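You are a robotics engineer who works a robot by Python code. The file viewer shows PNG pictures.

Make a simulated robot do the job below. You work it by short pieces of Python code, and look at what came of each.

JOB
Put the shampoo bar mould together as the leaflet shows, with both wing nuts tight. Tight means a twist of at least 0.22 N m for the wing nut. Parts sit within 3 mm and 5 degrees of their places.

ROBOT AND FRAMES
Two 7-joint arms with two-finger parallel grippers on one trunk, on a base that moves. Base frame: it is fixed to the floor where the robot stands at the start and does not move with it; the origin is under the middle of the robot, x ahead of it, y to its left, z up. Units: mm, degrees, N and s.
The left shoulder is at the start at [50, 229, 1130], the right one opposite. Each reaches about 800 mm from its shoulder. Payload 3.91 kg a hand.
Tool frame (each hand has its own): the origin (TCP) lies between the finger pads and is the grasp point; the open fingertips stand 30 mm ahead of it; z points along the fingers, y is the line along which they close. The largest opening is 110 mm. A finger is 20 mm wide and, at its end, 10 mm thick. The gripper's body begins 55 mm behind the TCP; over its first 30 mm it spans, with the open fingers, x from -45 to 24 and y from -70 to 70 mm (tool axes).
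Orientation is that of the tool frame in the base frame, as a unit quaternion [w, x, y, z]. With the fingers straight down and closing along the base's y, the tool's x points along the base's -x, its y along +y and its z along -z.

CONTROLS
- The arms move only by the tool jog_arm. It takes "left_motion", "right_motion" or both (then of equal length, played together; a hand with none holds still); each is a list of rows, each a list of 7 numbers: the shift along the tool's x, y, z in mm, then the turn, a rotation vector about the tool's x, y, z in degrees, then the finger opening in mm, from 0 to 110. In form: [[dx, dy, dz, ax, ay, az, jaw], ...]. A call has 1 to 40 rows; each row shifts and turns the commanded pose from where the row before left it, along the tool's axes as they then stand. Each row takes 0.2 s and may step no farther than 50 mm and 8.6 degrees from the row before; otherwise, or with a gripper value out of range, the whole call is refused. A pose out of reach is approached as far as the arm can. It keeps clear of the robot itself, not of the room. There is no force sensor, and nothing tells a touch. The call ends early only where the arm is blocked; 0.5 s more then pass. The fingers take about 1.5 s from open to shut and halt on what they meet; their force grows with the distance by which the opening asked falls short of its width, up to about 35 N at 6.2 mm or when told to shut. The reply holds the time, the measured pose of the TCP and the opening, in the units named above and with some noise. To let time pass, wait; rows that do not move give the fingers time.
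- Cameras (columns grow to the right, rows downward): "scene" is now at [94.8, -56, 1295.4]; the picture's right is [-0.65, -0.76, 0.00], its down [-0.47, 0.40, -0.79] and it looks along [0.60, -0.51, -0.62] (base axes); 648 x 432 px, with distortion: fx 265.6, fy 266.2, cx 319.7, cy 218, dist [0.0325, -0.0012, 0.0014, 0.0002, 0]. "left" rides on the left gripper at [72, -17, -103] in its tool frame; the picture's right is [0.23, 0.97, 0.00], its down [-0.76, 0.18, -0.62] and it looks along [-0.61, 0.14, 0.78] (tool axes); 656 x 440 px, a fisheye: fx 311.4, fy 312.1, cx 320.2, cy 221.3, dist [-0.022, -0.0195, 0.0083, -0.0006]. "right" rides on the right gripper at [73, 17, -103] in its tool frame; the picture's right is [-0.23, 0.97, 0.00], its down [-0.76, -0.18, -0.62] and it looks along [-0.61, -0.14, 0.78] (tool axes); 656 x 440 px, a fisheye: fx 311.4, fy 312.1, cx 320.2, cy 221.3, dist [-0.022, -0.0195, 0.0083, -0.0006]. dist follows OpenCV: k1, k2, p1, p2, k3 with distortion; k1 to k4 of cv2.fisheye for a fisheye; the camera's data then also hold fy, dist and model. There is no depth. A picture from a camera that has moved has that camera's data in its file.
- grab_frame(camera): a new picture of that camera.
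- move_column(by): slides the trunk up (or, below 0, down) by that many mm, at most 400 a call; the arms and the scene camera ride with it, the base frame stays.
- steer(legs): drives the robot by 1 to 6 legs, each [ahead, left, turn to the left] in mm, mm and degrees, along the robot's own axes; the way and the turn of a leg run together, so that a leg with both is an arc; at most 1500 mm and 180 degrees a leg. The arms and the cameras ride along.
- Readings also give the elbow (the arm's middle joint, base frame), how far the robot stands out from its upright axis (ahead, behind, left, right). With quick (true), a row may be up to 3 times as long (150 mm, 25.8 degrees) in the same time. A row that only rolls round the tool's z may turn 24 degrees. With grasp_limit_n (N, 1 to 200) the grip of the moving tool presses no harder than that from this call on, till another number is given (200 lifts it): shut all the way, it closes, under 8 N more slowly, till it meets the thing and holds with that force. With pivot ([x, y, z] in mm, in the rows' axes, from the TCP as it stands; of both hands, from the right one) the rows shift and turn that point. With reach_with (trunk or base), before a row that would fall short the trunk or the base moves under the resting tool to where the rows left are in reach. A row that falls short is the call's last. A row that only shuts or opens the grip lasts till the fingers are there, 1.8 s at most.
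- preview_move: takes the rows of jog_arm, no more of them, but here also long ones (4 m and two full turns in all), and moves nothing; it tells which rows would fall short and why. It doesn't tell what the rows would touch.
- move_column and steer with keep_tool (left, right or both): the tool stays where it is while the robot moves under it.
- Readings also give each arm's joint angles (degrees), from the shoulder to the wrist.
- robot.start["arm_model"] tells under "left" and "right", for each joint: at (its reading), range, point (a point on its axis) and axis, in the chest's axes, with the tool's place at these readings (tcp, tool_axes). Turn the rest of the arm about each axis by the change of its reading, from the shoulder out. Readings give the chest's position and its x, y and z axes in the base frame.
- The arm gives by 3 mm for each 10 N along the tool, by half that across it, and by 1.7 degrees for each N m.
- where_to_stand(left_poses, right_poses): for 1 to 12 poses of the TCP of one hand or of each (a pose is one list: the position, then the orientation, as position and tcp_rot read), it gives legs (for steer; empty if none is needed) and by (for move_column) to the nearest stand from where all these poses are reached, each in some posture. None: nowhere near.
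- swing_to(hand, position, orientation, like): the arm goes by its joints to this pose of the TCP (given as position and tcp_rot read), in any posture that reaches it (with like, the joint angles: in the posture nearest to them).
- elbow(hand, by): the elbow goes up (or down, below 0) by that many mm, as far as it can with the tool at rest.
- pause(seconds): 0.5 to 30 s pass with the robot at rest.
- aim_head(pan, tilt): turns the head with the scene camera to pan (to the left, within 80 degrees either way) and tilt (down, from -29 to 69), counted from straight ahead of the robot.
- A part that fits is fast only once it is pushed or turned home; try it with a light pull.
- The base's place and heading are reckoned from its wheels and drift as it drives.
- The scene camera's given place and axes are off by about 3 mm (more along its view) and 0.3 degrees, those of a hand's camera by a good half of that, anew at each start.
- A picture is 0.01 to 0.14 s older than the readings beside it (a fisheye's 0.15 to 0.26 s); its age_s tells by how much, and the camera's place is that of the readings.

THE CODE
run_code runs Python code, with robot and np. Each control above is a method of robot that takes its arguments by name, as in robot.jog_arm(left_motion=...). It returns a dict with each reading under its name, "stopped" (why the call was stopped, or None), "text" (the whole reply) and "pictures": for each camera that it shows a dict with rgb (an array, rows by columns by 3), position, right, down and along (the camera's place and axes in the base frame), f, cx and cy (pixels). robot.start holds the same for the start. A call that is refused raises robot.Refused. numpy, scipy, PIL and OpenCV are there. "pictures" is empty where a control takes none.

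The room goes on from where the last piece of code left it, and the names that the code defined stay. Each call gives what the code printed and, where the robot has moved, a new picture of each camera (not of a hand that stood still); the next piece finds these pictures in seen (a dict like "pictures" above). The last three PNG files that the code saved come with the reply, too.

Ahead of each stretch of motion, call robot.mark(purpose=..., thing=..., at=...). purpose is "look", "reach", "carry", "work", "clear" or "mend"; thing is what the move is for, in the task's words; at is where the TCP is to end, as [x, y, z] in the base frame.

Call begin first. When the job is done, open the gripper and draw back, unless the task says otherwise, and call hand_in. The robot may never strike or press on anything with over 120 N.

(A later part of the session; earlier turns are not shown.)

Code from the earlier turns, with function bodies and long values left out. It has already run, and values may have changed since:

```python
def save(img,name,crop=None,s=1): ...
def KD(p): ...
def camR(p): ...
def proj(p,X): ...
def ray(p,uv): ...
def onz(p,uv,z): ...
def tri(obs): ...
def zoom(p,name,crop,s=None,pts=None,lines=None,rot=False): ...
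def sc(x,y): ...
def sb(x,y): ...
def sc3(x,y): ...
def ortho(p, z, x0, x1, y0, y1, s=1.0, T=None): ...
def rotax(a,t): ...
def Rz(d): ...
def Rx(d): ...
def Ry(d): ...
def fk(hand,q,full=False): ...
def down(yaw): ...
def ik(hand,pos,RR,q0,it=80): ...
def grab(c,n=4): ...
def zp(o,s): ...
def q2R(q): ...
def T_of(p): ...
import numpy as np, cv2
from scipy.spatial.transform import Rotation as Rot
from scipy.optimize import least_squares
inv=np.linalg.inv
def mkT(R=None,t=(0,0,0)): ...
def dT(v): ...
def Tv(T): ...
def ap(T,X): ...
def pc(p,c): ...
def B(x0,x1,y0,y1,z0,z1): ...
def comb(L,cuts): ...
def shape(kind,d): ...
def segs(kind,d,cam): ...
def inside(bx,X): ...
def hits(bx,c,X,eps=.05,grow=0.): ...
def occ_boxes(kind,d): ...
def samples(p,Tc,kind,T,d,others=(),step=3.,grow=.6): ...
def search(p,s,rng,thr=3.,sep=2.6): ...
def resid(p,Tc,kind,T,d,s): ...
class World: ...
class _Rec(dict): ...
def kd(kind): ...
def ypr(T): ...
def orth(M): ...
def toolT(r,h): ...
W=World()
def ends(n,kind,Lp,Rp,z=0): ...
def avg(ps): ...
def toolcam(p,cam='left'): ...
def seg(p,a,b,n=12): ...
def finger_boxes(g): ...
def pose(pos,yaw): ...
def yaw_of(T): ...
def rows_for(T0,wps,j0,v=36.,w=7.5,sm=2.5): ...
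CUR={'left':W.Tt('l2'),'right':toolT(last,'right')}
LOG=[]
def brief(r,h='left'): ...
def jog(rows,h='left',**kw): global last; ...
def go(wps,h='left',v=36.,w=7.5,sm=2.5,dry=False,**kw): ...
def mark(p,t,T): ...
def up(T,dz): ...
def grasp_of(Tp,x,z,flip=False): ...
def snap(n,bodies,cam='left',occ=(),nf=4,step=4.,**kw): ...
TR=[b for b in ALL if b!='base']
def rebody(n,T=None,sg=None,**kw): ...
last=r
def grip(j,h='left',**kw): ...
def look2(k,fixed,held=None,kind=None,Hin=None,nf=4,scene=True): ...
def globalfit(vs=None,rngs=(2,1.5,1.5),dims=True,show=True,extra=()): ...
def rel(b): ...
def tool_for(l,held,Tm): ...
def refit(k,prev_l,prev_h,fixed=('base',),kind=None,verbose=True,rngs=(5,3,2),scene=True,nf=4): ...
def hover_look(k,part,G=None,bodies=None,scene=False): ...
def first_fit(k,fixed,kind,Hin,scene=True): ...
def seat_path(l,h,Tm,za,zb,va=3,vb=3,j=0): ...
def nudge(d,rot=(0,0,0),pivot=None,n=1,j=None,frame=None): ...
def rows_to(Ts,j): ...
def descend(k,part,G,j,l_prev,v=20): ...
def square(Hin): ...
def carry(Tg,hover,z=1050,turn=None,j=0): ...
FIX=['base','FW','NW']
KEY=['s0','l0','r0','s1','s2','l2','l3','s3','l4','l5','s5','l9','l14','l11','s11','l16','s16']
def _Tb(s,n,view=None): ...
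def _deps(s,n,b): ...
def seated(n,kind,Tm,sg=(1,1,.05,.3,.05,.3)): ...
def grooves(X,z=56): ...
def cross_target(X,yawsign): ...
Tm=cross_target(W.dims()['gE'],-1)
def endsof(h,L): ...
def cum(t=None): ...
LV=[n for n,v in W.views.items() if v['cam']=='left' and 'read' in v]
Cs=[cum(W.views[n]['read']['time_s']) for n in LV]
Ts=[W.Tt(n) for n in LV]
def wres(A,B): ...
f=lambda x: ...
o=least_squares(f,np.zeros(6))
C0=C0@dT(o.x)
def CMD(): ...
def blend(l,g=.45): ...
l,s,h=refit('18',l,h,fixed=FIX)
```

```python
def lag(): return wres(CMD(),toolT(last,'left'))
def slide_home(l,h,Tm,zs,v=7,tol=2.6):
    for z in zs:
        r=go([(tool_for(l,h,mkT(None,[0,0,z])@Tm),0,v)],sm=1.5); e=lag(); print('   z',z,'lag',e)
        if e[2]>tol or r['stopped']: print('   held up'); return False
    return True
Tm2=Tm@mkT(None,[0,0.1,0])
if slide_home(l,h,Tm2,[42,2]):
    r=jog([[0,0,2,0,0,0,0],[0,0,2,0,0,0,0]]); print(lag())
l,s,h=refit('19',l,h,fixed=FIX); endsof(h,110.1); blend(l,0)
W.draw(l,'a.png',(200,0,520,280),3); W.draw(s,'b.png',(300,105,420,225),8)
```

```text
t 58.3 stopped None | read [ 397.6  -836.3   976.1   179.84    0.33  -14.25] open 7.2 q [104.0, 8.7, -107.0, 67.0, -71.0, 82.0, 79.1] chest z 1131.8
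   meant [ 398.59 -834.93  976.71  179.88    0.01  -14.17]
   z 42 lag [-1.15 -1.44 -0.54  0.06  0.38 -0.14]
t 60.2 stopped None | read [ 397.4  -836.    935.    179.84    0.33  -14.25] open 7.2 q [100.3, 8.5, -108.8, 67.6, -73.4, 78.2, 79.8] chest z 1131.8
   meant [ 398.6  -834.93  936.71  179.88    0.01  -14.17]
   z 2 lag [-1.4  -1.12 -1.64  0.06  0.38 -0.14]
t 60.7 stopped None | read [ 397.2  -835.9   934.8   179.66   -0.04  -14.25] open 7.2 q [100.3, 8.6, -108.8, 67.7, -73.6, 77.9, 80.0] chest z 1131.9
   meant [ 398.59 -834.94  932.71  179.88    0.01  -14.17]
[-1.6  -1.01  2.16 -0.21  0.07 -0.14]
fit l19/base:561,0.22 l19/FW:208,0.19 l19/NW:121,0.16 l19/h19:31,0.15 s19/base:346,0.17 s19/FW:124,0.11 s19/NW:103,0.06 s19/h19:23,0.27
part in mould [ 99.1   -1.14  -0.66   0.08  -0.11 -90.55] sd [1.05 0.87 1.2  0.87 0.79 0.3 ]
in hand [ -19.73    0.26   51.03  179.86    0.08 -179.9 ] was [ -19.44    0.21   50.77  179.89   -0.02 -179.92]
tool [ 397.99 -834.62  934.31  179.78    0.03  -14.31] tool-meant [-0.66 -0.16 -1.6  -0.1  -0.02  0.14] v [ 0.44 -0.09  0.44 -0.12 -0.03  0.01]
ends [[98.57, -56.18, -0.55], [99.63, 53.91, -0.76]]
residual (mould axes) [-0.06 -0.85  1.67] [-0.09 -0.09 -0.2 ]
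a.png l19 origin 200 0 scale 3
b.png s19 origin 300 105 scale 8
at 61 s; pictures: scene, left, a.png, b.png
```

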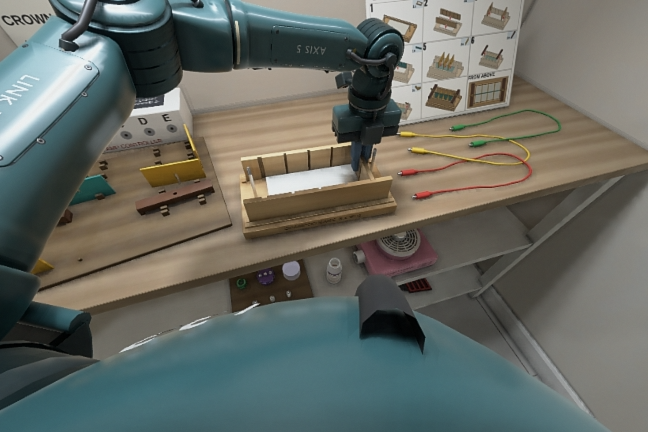

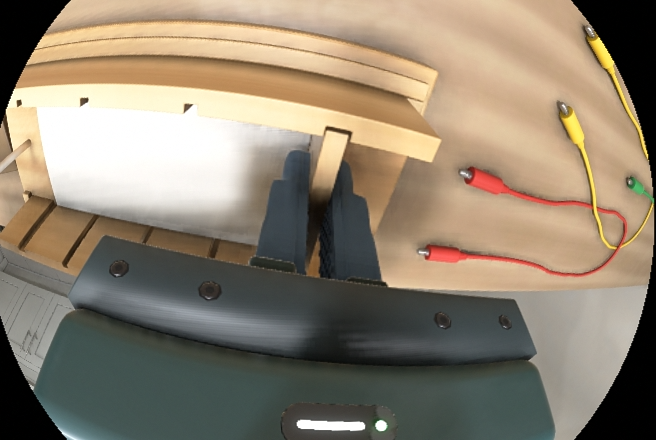

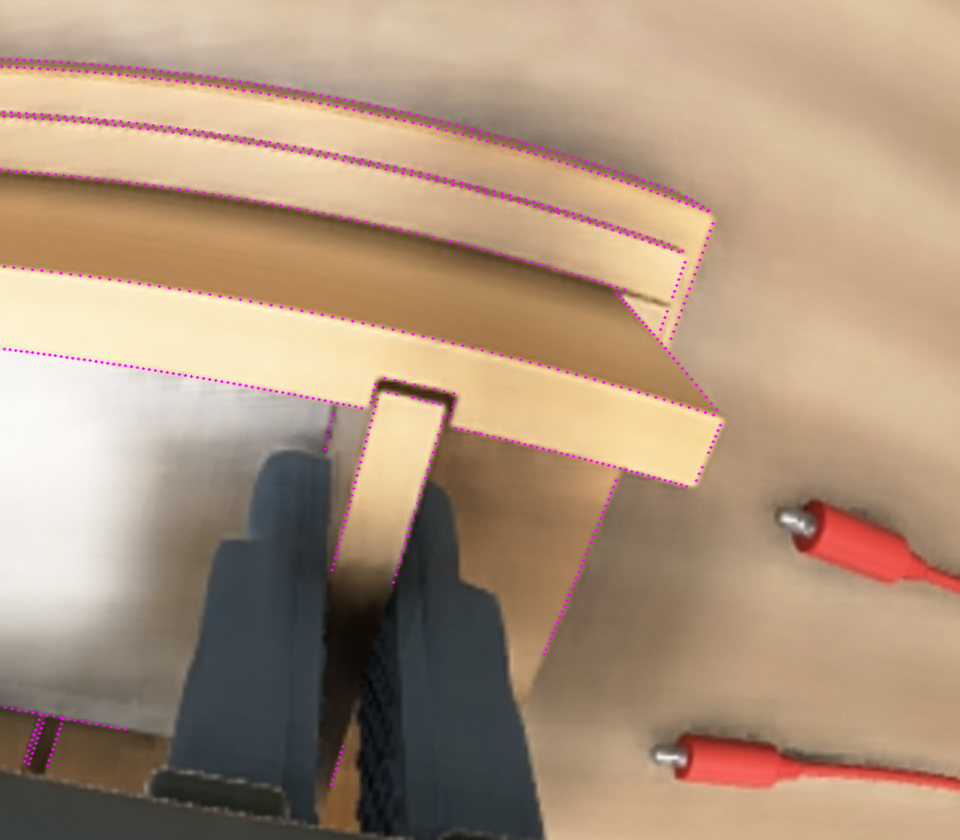

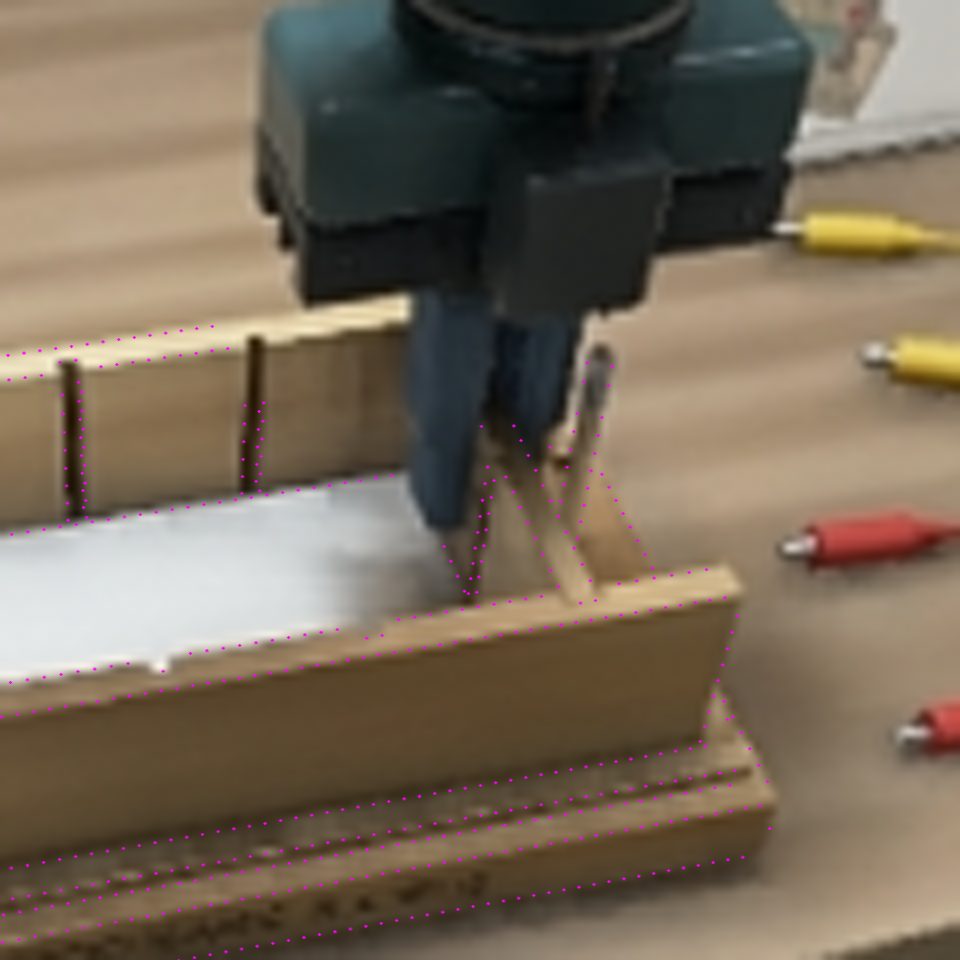

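```python
def release_to(G,name_old,name_new,j_open,j_next,back=2,zc=1040,hover=55,turn=None):
    CUR['left']=CMD(); T0=CUR['left']; mark('clear',name_old,up(T0,zc-T0[2,3]))
    jog([[0,0,-back,0,0,0,max(last['left_opening']-1.5,0)],[0,0,0,0,0,0,j_open]])
    mark('reach',name_new,G); T0=CUR['left']; a=up(T0,zc-T0[2,3]); b=up(G,max(hover+40,zc-15-G[2,3])); wps=[(a,j_open,26)]
    if turn is not None: wps.append((pose((a[:3,3]+b[:3,3])/2,yaw_of(T0)+turn/2),(j_open+j_next)/2))
    return go(wps+[(b,j_next),(up(G,hover),j_next,22)],w=8.3)
seated('ER','end',mkT(Rz(-90.5),[99.1,-0.8,0]),(1,1,.05,.2,.05,.3)); FIX.append('ER')
G=grasp_of(W.Tb('e1'),-19,53,flip=True); print(ypr(G))
r=release_to(G,'end wall','end wall',20,26)
l=hover_look('20','e1')
```

```text
[ 646.55 -292.11  922.31 -180.     -0.    -93.32]
t 61.6 stopped None | read [ 398.8  -836.3   934.6   179.66   -0.04  -14.25] open 20.6 q [100.2, 8.5, -108.9, 67.6, -73.7, 77.9, 79.9] chest z 1131.8
   meant [ 398.8  -834.88  934.64  179.88   -0.06  -14.11]
t 67.2 stopped None | read [ 646.2  -295.1   975.9   179.68   -0.17  -93.65] open 25.1 q [109.6, 83.4, -105.9, 74.6, -88.7, 94.3, -64.1] chest z 1131.9
   meant [ 646.55 -292.11  977.31 -180.     -0.    -93.32]
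fit l20/e1:152,0.16 l20/teal:129,0.10 l20/y1:102,0.31 l20/b1:75,0.24 l20/b2:27,0.41 l20/tray:92,0.15
tool [ 646.71 -293.14  975.94  179.65   -0.11  -93.6 ] tool-meant [ 1.02 -0.22  1.36 -0.35  0.11  0.27] v [-0.24  0.63  0.01 -0.01 -0.    0.03]
part in tool [-20.23  -0.33 106.6  179.65   0.11 179.73]
a.png l20 origin 20 0 scale 2
at 67 s; pictures: scene, left, a.png
```

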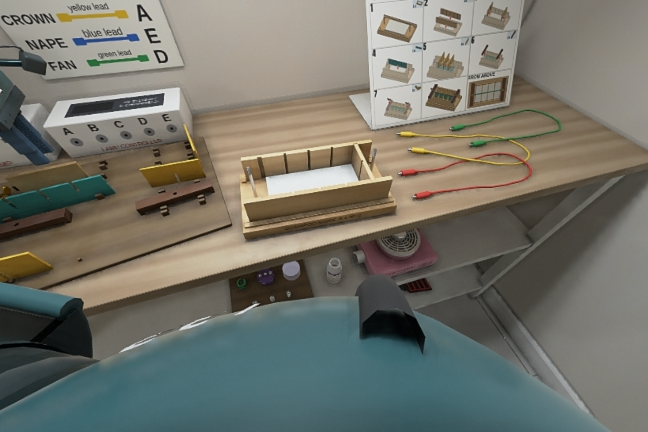

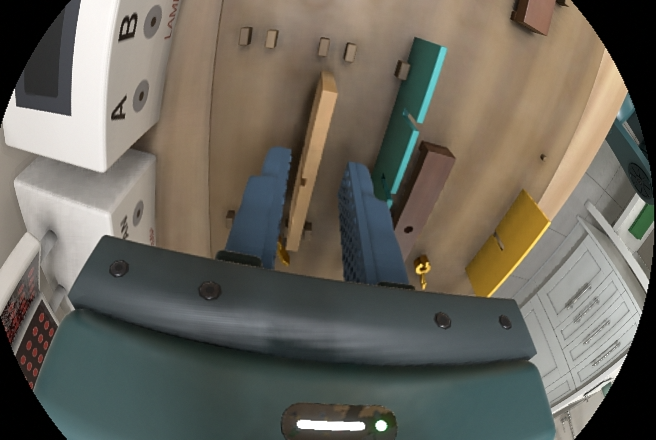

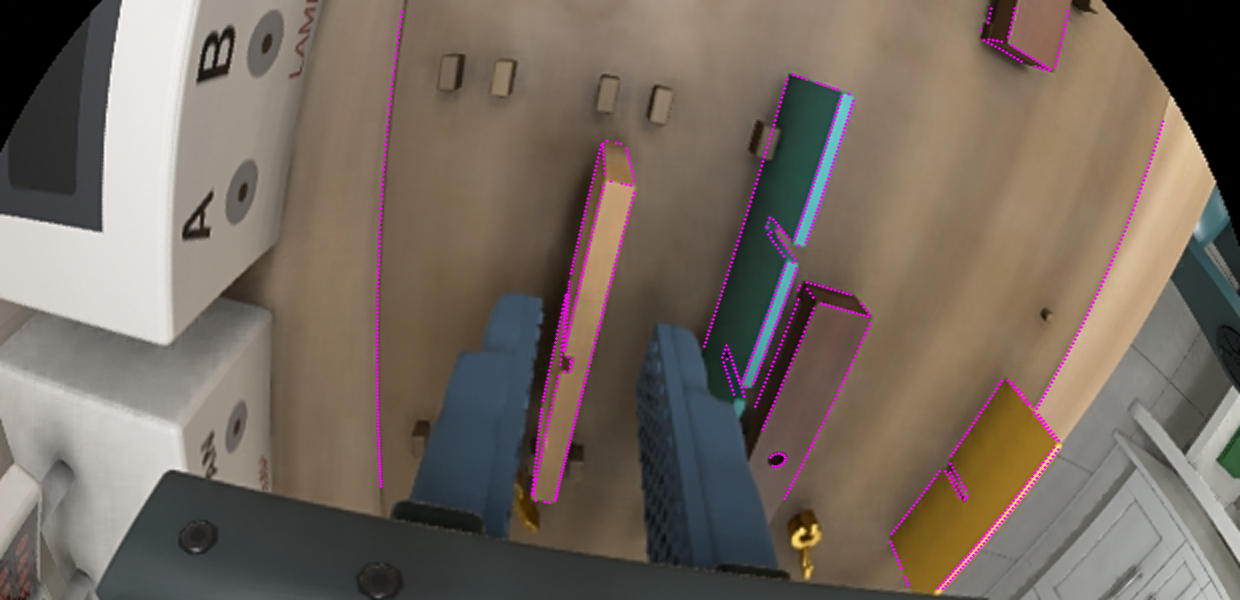

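```python
def descend(k,part,G,j,l_prev,v=20):
    blend(l_prev,.6)
    r=go([(G,j,v)])
    l='l'+k; snap(l,TR); st=W.solve([l],['v:'+l],rngs=(6,4,3,2,1.5)); Hin=inv(W.Tt(l))@W.Tb(part); print('part in tool',ypr(Hin))
    ok=abs(Hin[1,3])<2.5 and [t[3] for t in st if t[1]==part][0]<.7
    if not ok: W.draw(l,'c.png',(20,0,640,300),2)
    CUR['left']=CMD()
    return l,Hin,ok
l,Hin,ok=descend('21','e1',G,22,'l20')
assert ok
r=grip(0); assert r['left_opening']>4
Hin=square(Hin); Tm=cross_target(-W.dims()['gE'],1); Tg=W.Tb('base')@Tm@inv(Hin); print(ypr(Tm),ypr(Tg))
mark('carry','end wall',Tg)
r=carry(Tg,61); TR.remove('e1')
l,s,h=first_fit('22',FIX,'end',Hin); endsof(h,110.1); blend(l)
W.draw(l,'a.png',(250,30,420,180),7); W.draw(s,'b.png',(200,95,410,245),6)
```

```text
residual (mould axes) [ 0.96  0.4  -1.36] [-0.32 -0.17 -0.27]
t 68.7 stopped None | read [ 646.4  -292.3   923.   -180.      0.    -93.08] open 22.0 q [103.0, 84.1, -108.2, 75.4, -87.3, 85.0, -63.6] chest z 1131.9
   meant [ 646.55 -292.11  922.31 -180.     -0.    -93.32]
fit l21/e1:162,0.23 l21/teal:176,0.16 l21/y1:79,0.34 l21/b1:70,0.22 l21/b2:23,0.32 l21/tray:83,0.18
part in tool [ -19.21   -0.04   53.66 -179.85    0.21 -179.74]
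t 69.5 stopped None | read [ 646.4  -292.5   922.9  -180.     -0.16  -93.08] open 7.1 q [103.0, 84.1, -108.2, 75.4, -87.3, 85.0, -63.6] chest z 1131.9
   meant [ 646.66 -291.44  923.13 -179.79    0.07  -93.16]
grooves [-98.52  56.35  56.03] [-99.3  -55.76  56.  ] gap 112.1162626315147
[-98.91   0.29   0.     0.     0.    89.6 ] [ 408.9  -633.53  937.59 -180.      0.    165.75]
t 74.3 stopped None | read [ 407.9  -635.8   998.3   179.79   -0.14  165.52] open 7.1 q [105.6, 47.3, -98.1, 111.1, -78.8, 89.6, -93.0] chest z 1129.1
   meant [ 408.9  -633.53  998.59 -180.      0.    165.75]
fit l22/base:550,0.42 l22/FW:218,0.15 l22/NW:193,0.18 l22/ER:93,0.14 l22/h22:66,0.16 s22/base:349,0.20 s22/FW:134,0.14 s22/NW:103,0.09 s22/ER:33,0.18 s22/h22:26,0.18
part in mould [-97.49  -0.04  60.33  -0.01   0.37  89.3 ] sd [0.45 0.28 1.36 0.19 0.46 0.26]
in hand [ -19.52    0.27   53.38  179.84   -0.18 -179.97] was [ -19.21    0.     53.66 -180.      0.   -180.  ]
tool [ 408.03 -635.1   997.7   179.85   -0.19  165.48] tool-meant [ 0.46 -1.73  0.88 -0.15  0.19  0.27] v [ 0.14  0.84  0.16  0.   -0.01  0.07]
ends [[-96.83, 55.0, 59.97], [-98.16, -55.09, 60.69]]
residual (mould axes) [ 1.73 -0.47 -0.88] [-0.19  0.15 -0.27]
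a.png l22 origin 250 30 scale 7
b.png s22 origin 200 95 scale 6
at 74 s; pictures: scene, left, a.png, b.png
```

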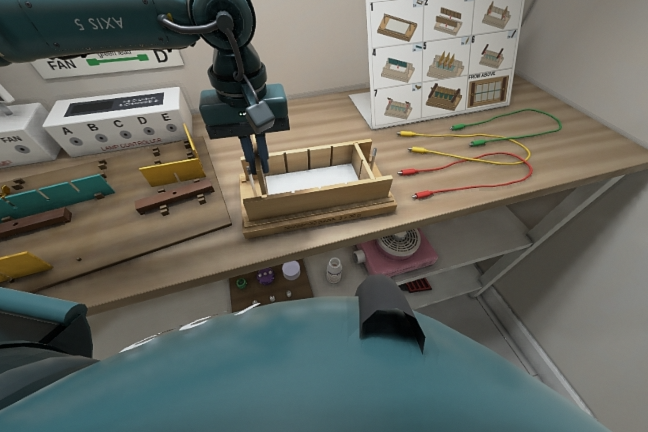

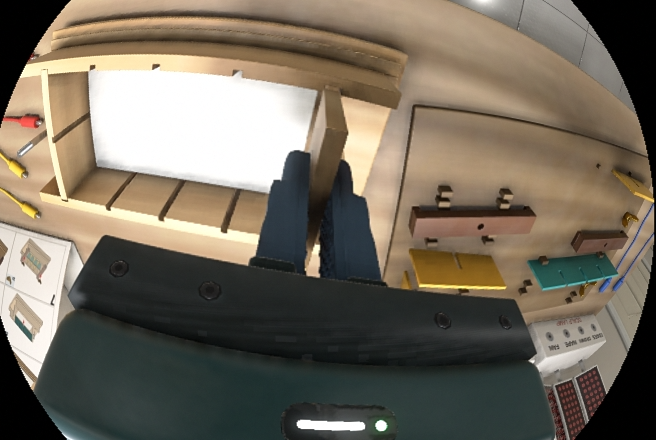

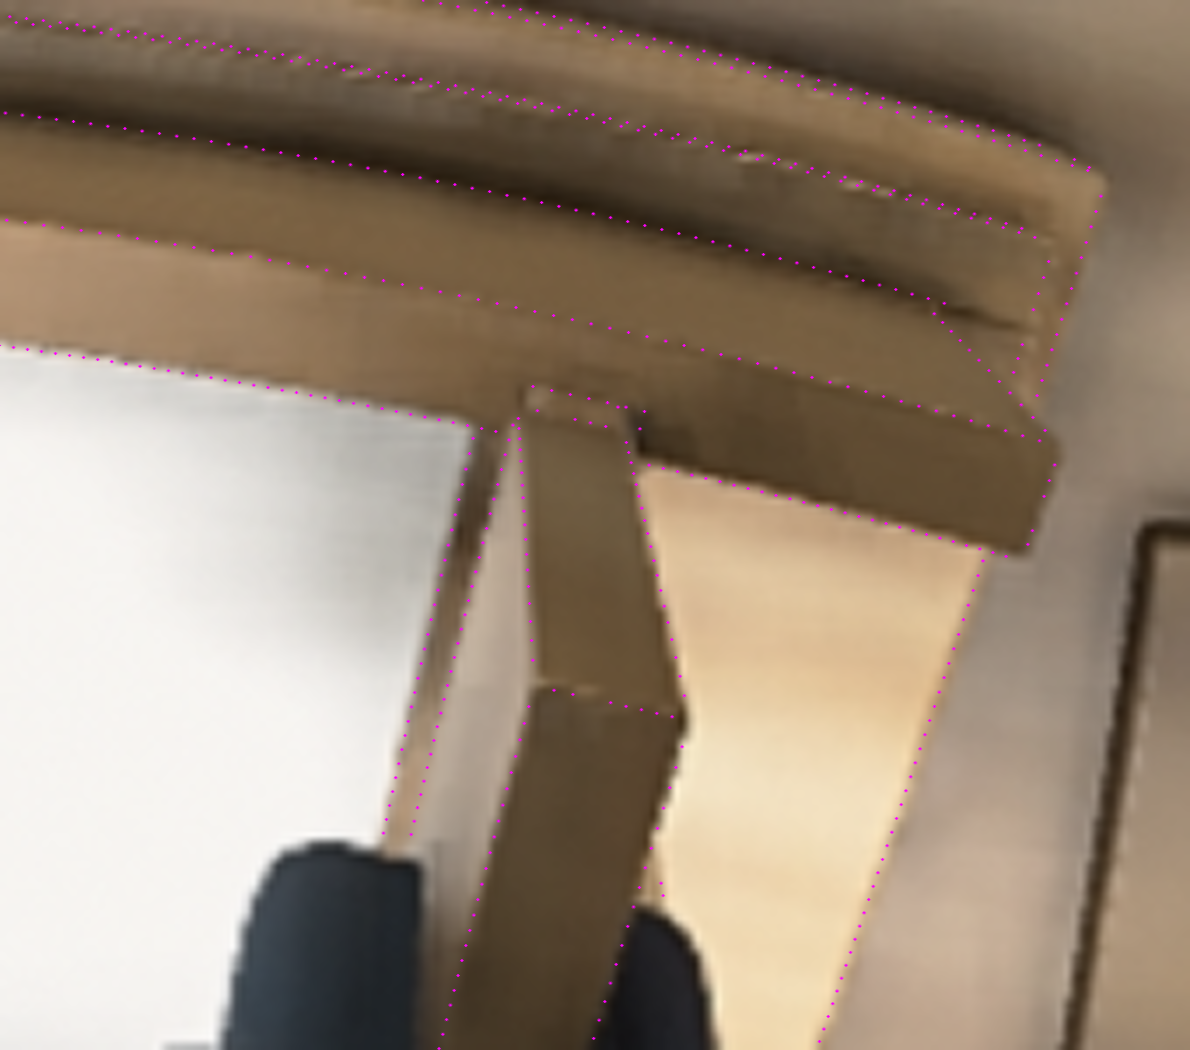

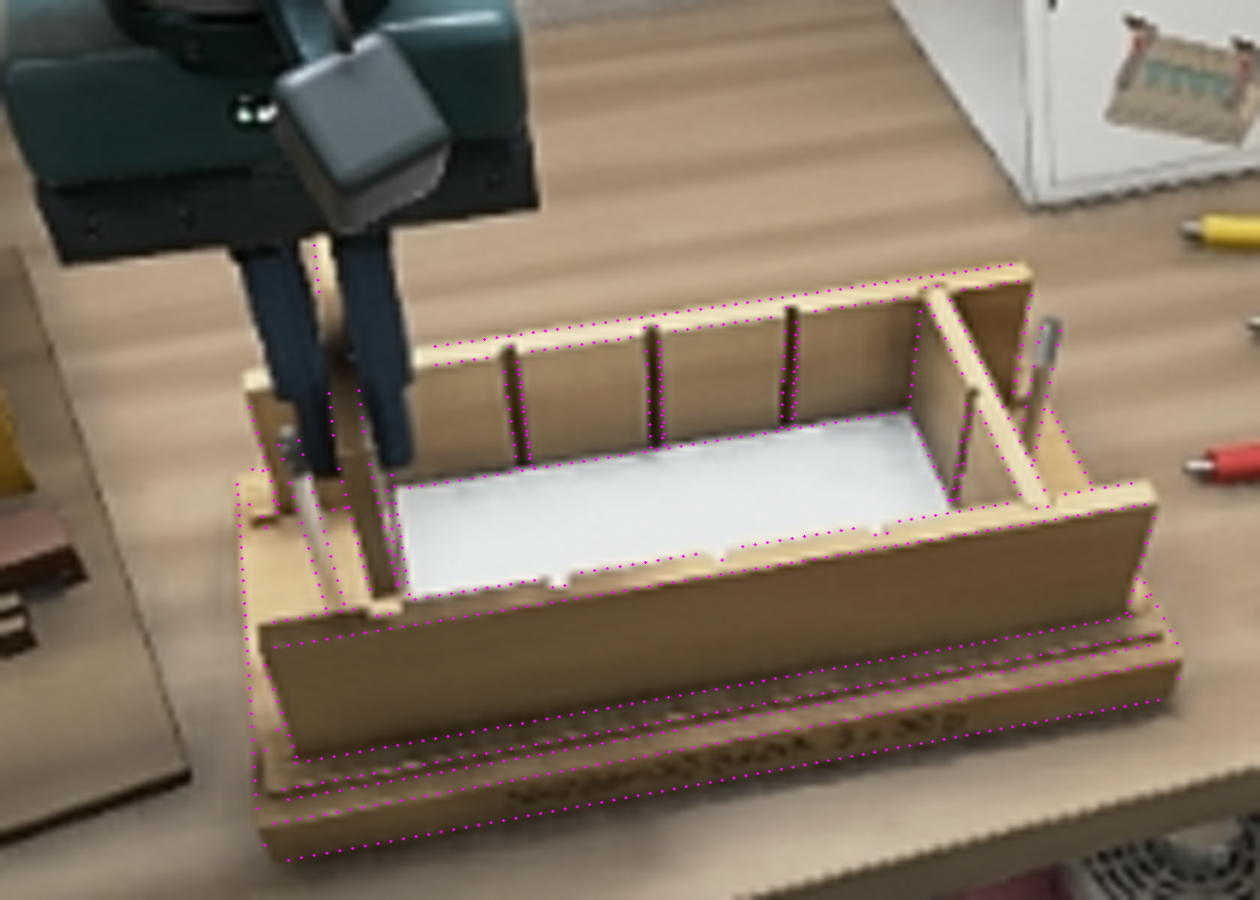

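```python
def refresh(vs,bodies,extra=()):
    W.solve(vs,['b:'+b for b in list(bodies)+list(extra)]+['v:'+v for v in vs],rngs=(2,1.5),sep=3.2,verbose=False)
    for b in list(bodies)+list(extra): print(b,ypr(rel(b)),W.sd['b:'+b])
refresh(['l22','s22'],['FW','NW','ER'],[h])
Tm=cross_target(-W.dims()['gE'],1); endsof(h,110.1); blend(l,.55)
r=seat_path(l,h,Tm,60,57.8,1.5,2.)
l,s,h=refit('23',l,h,fixed=FIX); endsof(h,110.1); blend(l)
W.draw(l,'a.png',(270,50,400,150),9)
```

```text
FW [ 0.45 56.93  0.    0.   -0.   -0.02] [0.2  0.19 0.05 0.1  0.05 0.11]
NW [ -0.26 -57.17   0.     0.01  -0.   179.92] [0.24 0.13 0.05 0.1  0.05 0.06]
ER [ 99.32  -1.01   0.     0.01  -0.   -90.46] [0.28 0.3  0.05 0.19 0.05 0.21]
h22 [-97.56  -0.38  60.38  -0.03   0.34  89.34] [0.46 0.28 1.36 0.19 0.46 0.26]
grooves [-98.54  56.13  56.  ] [-99.24 -56.19  56.01] gap 112.3247419624832
ends [[-96.93, 54.67, 60.05], [-98.2, -55.42, 60.71]]
residual (mould axes) [ 1.65 -0.87 -0.75] [-0.15  0.13 -0.24]
t 75.1 stopped None | read [ 408.5  -635.3   996.6   179.77   -0.03  165.75] open 7.1 q [105.3, 47.4, -98.3, 111.2, -79.2, 89.4, -92.6] chest z 1129.2
   meant [ 407.98 -633.77  995.14  179.84    0.2   165.82]
fit l23/base:544,0.27 l23/FW:219,0.16 l23/NW:190,0.15 l23/ER:94,0.12 l23/h23:64,0.13 s23/base:349,0.19 s23/FW:135,0.12 s23/NW:103,0.14 s23/ER:33,0.13 s23/h23:25,0.26
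part in mould [-98.58  -0.16  58.42  -0.07   0.45  89.69] sd [0.48 0.28 1.34 0.19 0.46 0.27]
in hand [ -19.56    0.21   53.41  179.85   -0.22 -179.91] was [ -19.54    0.27   53.47  179.84   -0.19 -179.97]
tool [ 408.17 -634.04  995.83  179.92   -0.23  165.93] tool-meant [-0.25 -0.21 -0.7   0.07  0.43 -0.11] v [ 0.3   0.95 -0.27 -0.07  0.06 -0.12]
ends [[-98.29, 54.89, 57.99], [-98.88, -55.21, 58.85]]
residual (mould axes) [ 1.11 -0.23  0.29] [-0.51 -0.   -0.01]
a.png l23 origin 270 50 scale 9
at 75 s; pictures: scene, a.png
```

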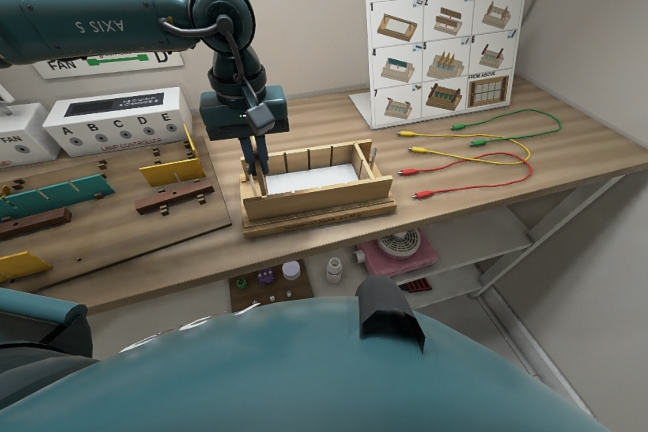

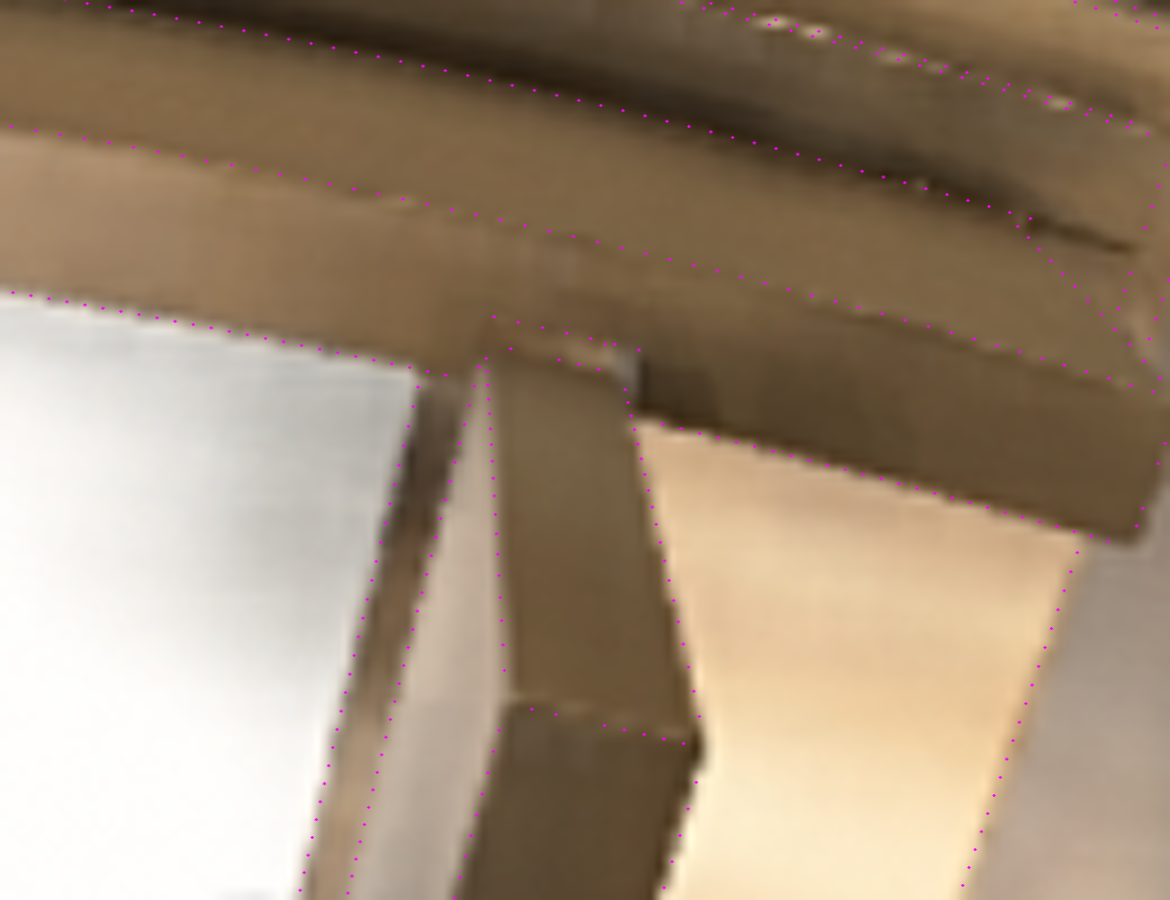

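```python
CUR['left']=CMD(); e0=lag(); print(e0)
Ta=nudge([-.2,0,0]); r=jog(rows_to([up(Ta,-1),up(Ta,-3.5),up(Ta,-6)],0)); print('lag',lag())
l,s,h=refit('24',l,h,fixed=FIX); endsof(h,110.1); blend(l)
W.draw(l,'a.png',(270,50,400,150),9)
```

```text
[-0.16 -2.29  1.05  0.22  0.26 -0.2 ]
t 75.9 stopped None | read [ 408.3  -633.7   988.8   179.79   -0.14  165.75] open 7.1 q [104.6, 47.7, -98.6, 111.5, -79.9, 88.7, -92.6] chest z 1129.2
   meant [ 408.71 -632.82  989.55  179.92    0.28  165.95]
lag [-0.41 -0.88 -0.75  0.23  0.38 -0.2 ]
fit l24/base:548,0.31 l24/FW:214,0.13 l24/NW:190,0.17 l24/ER:95,0.10 l24/h24:62,0.15 s24/base:345,0.19 s24/FW:135,0.12 s24/NW:101,0.13 s24/ER:33,0.15 s24/h24:27,0.27
part in mould [-99.39  -0.21  52.8   -0.08   0.38  89.8 ] sd [0.63 0.28 1.4  0.2  0.62 0.3 ]
in hand [ -19.47    0.25   53.3   179.84   -0.26 -179.99] was [ -19.56    0.21   53.41  179.85   -0.22 -179.91]
tool [ 408.29 -633.29  990.07  179.93   -0.12  165.95] tool-meant [ 0.29 -0.56 -0.53  0.01  0.4  -0.  ] v [-0.62  0.96 -0.52 -0.01 -0.04  0.01]
ends [[-99.19, 54.83, 52.44], [-99.58, -55.26, 53.17]]
residual (mould axes) [ 0.56 -0.29  0.52] [-0.4  -0.01  0.01]
a.png l24 origin 270 50 scale 9
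at 76 s; pictures: scene, left, a.png
```

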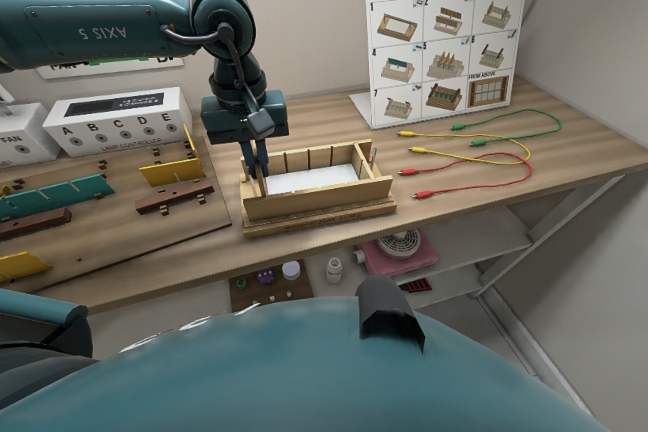

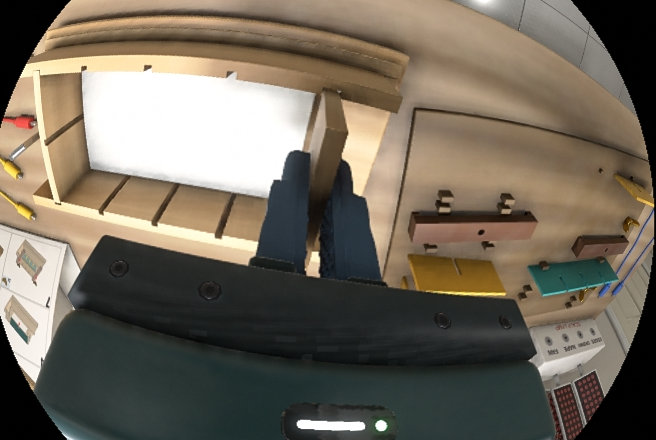

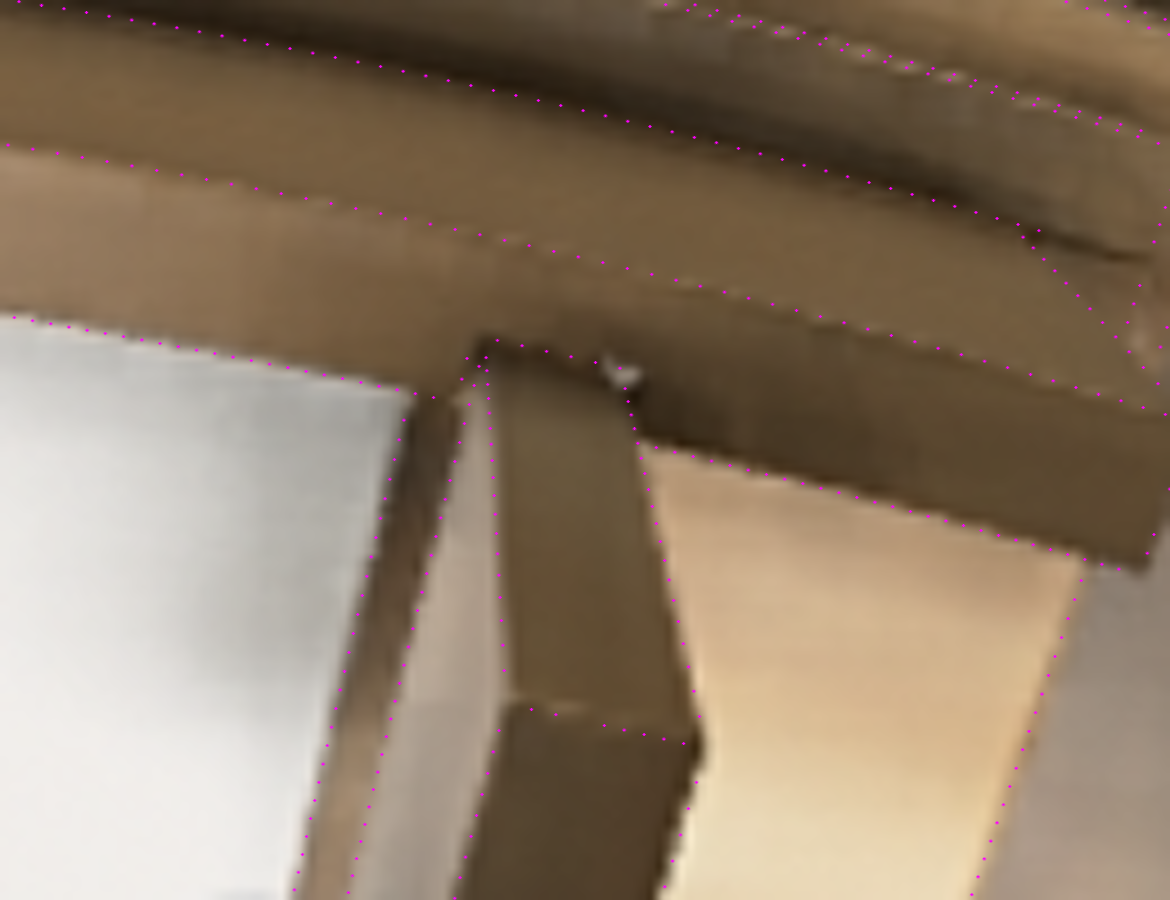

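```python
Tm2=mkT(Rz(89.7),[-99.1,-0.3,0])
if slide_home(l,h,Tm2,[2]):
    r=jog([[0,0,2,0,0,0,0],[0,0,2,0,0,0,0]]); print(lag())
l,s,h=refit('25',l,h,fixed=FIX); endsof(h,110.1); blend(l,0)
W.draw(l,'a.png',(200,0,520,280),3); W.draw(s,'b.png',(200,105,410,245),6)
```

```text
t 78.0 stopped None | read [ 407.7  -635.    939.8   179.72    0.43  166.1 ] open 7.1 q [99.1, 47.5, -101.3, 112.6, -86.5, 83.7, -91.1] chest z 1129.2
   meant [ 407.79 -633.51  939.14  179.84    0.26  165.86]
   z 2 lag [-0.43 -1.67  0.9   0.12 -0.02  0.25]
t 78.6 stopped None | read [ 407.9  -633.7   937.2   179.84    0.33  165.99] open 7.1 q [98.9, 47.6, -101.3, 112.6, -86.6, 83.5, -91.3] chest z 1129.3
   meant [ 407.81 -633.5   935.14  179.84    0.26  165.86]
[-0.26 -0.37  2.3   0.02  0.11  0.14]
fit l25/base:527,0.26 l25/FW:85,0.19 l25/NW:198,0.18 l25/ER:66,0.07 l25/h25:31,0.20 s25/base:329,0.16 s25/FW:101,0.14 s25/NW:103,0.15 s25/ER:33,0.17 s25/h25:4,0.23
part in mould [-98.56  -0.28  -0.06  -0.04  -0.08  89.72] sd [1.13 0.93 1.57 0.9  0.84 0.37]
in hand [ -19.44    0.11   53.23  179.89   -0.27 -179.82] was [ -19.47    0.25   53.3   179.84   -0.26 -179.99]
tool [ 407.66 -633.87  936.98  179.93    0.35  166.04] tool-meant [ 0.04 -0.39 -1.84  0.08 -0.09 -0.19] v [ 0.39  0.12  0.73 -0.04  0.03 -0.02]
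ends [[-98.29, 54.76, 0.01], [-98.83, -55.33, -0.13]]
residual (mould axes) [ 0.65 -0.36  2.08] [-0.09 -0.09  0.19]
a.png l25 origin 200 0 scale 3
b.png s25 origin 200 105 scale 6
at 79 s; pictures: scene, left, a.png, b.png
```

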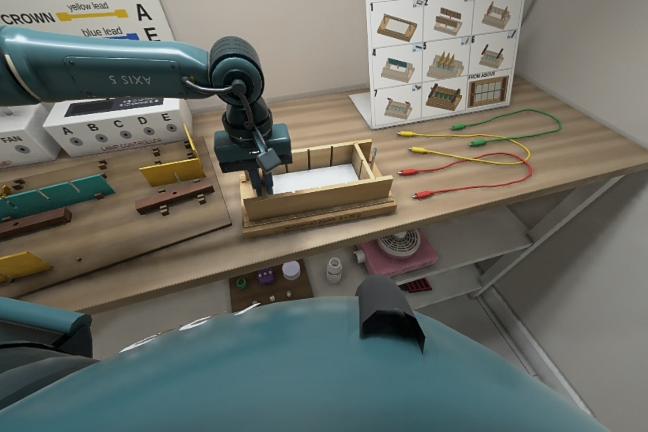

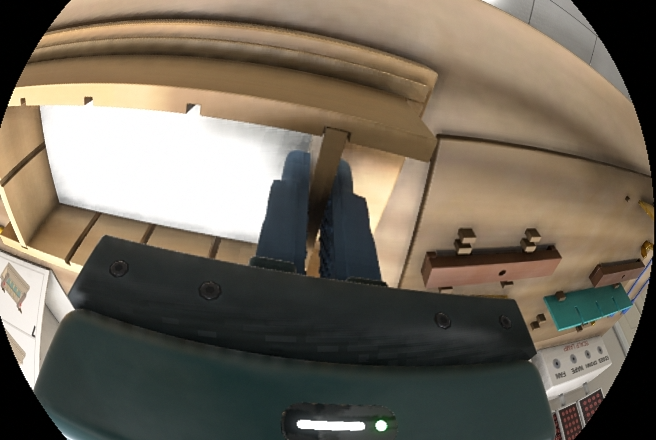

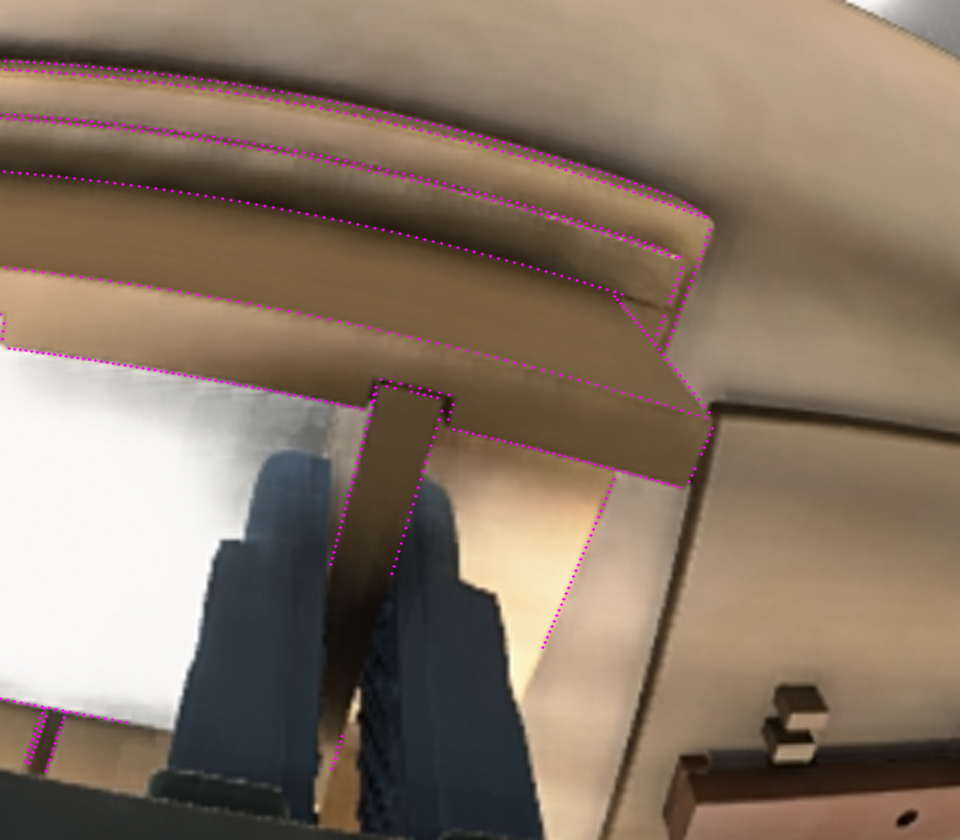

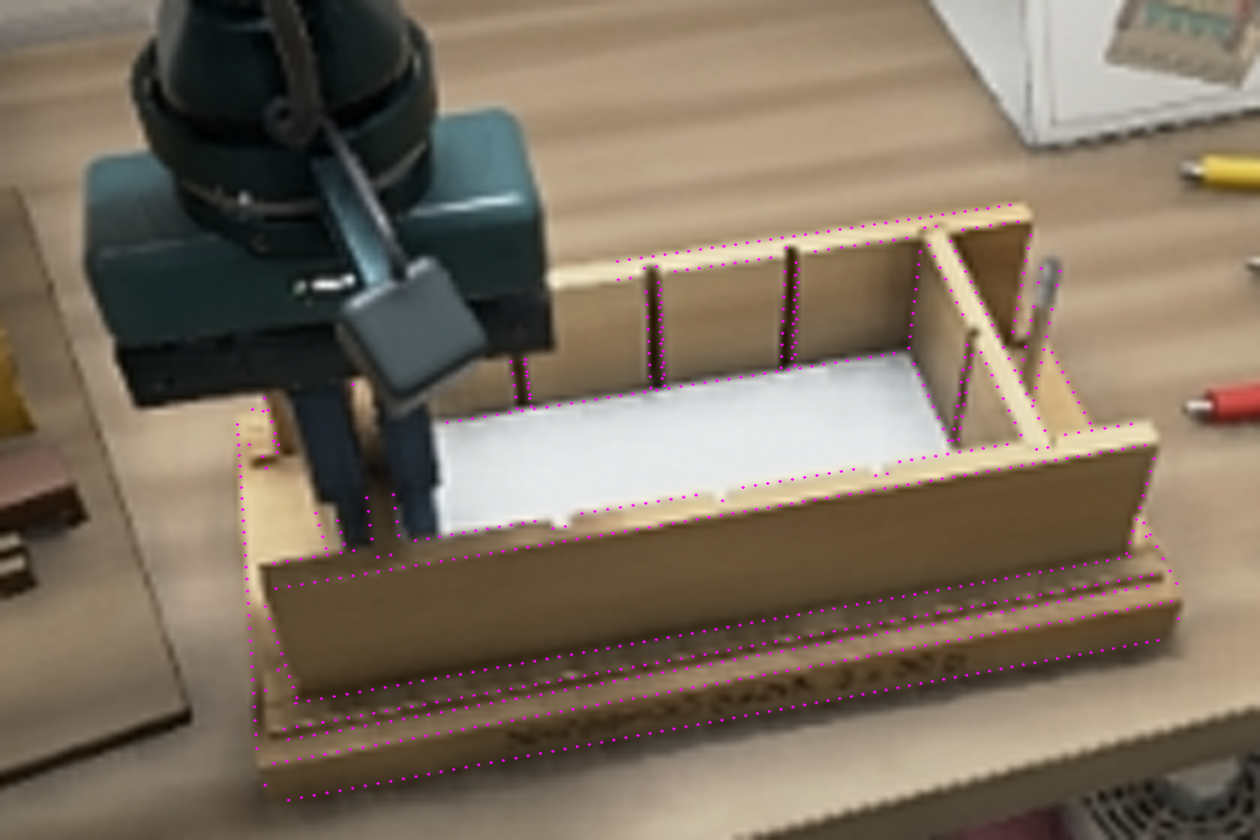

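```python
seated('EL','end',mkT(Rz(89.7),[-98.7,-0.3,0]),(1,1,.05,.2,.05,.3)); FIX.append('EL')
G=grasp_of(W.Tb('teal'),27,49); print(ypr(G))
r=release_to(G,'end wall','long divider',20,24)
l=hover_look('26','teal')
snap('s26',FIX,'scene',nf=4); refresh(['s26'],['FW','NW','ER','EL']); W.draw('s26','b.png',(220,125,410,245),7)
```

```text
[ 592.99 -295.36  918.31 -180.     -0.    -91.83]
t 79.3 stopped None | read [ 407.2  -634.1   938.7   179.84    0.33  165.86] open 20.6 q [98.9, 47.7, -101.2, 112.9, -86.5, 83.6, -91.2] chest z 1129.2
   meant [ 408.15 -633.33  936.9   179.84    0.44  165.85]
t 84.2 stopped None | read [ 592.8  -297.3   973.9   179.75    0.24  -91.78] open 23.1 q [104.2, 92.2, -97.5, 91.0, -90.5, 97.2, -54.5] chest z 1129.1
   meant [ 592.99 -295.36  973.31 -180.     -0.    -91.83]
fit l26/teal:203,0.22 l26/y1:96,0.24 l26/b1:65,0.28 l26/b2:10,0.27 l26/tray:103,0.19
tool [ 593.59 -295.85  973.3   179.74    0.19  -91.88] tool-meant [ 0.48 -0.61  0.01 -0.27 -0.19  0.05] v [0.18 0.05 0.45 0.04 0.04 0.02]
part in tool [ -27.14    0.16  104.08 -179.73    0.19   -0.05]
a.png l26 origin 20 0 scale 2
FW [ 0.34 57.16  0.   -0.    0.   -0.03] [0.44 0.53 0.05 0.1  0.05 0.24]
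NW [  0.18 -56.89   0.     0.    -0.   179.93] [0.53 0.32 0.05 0.1  0.05 0.17]
ER [ 99.33  -0.8    0.    -0.01  -0.   -90.49] [0.97 0.49 0.05 0.2  0.05 0.28]
EL [-98.75  -0.3    0.    -0.    -0.    89.74] [1.   0.47 0.05 0.2  0.05 0.28]
b.png s26 origin 220 125 scale 7
at 84 s; pictures: scene, left, a.png, b.png
```

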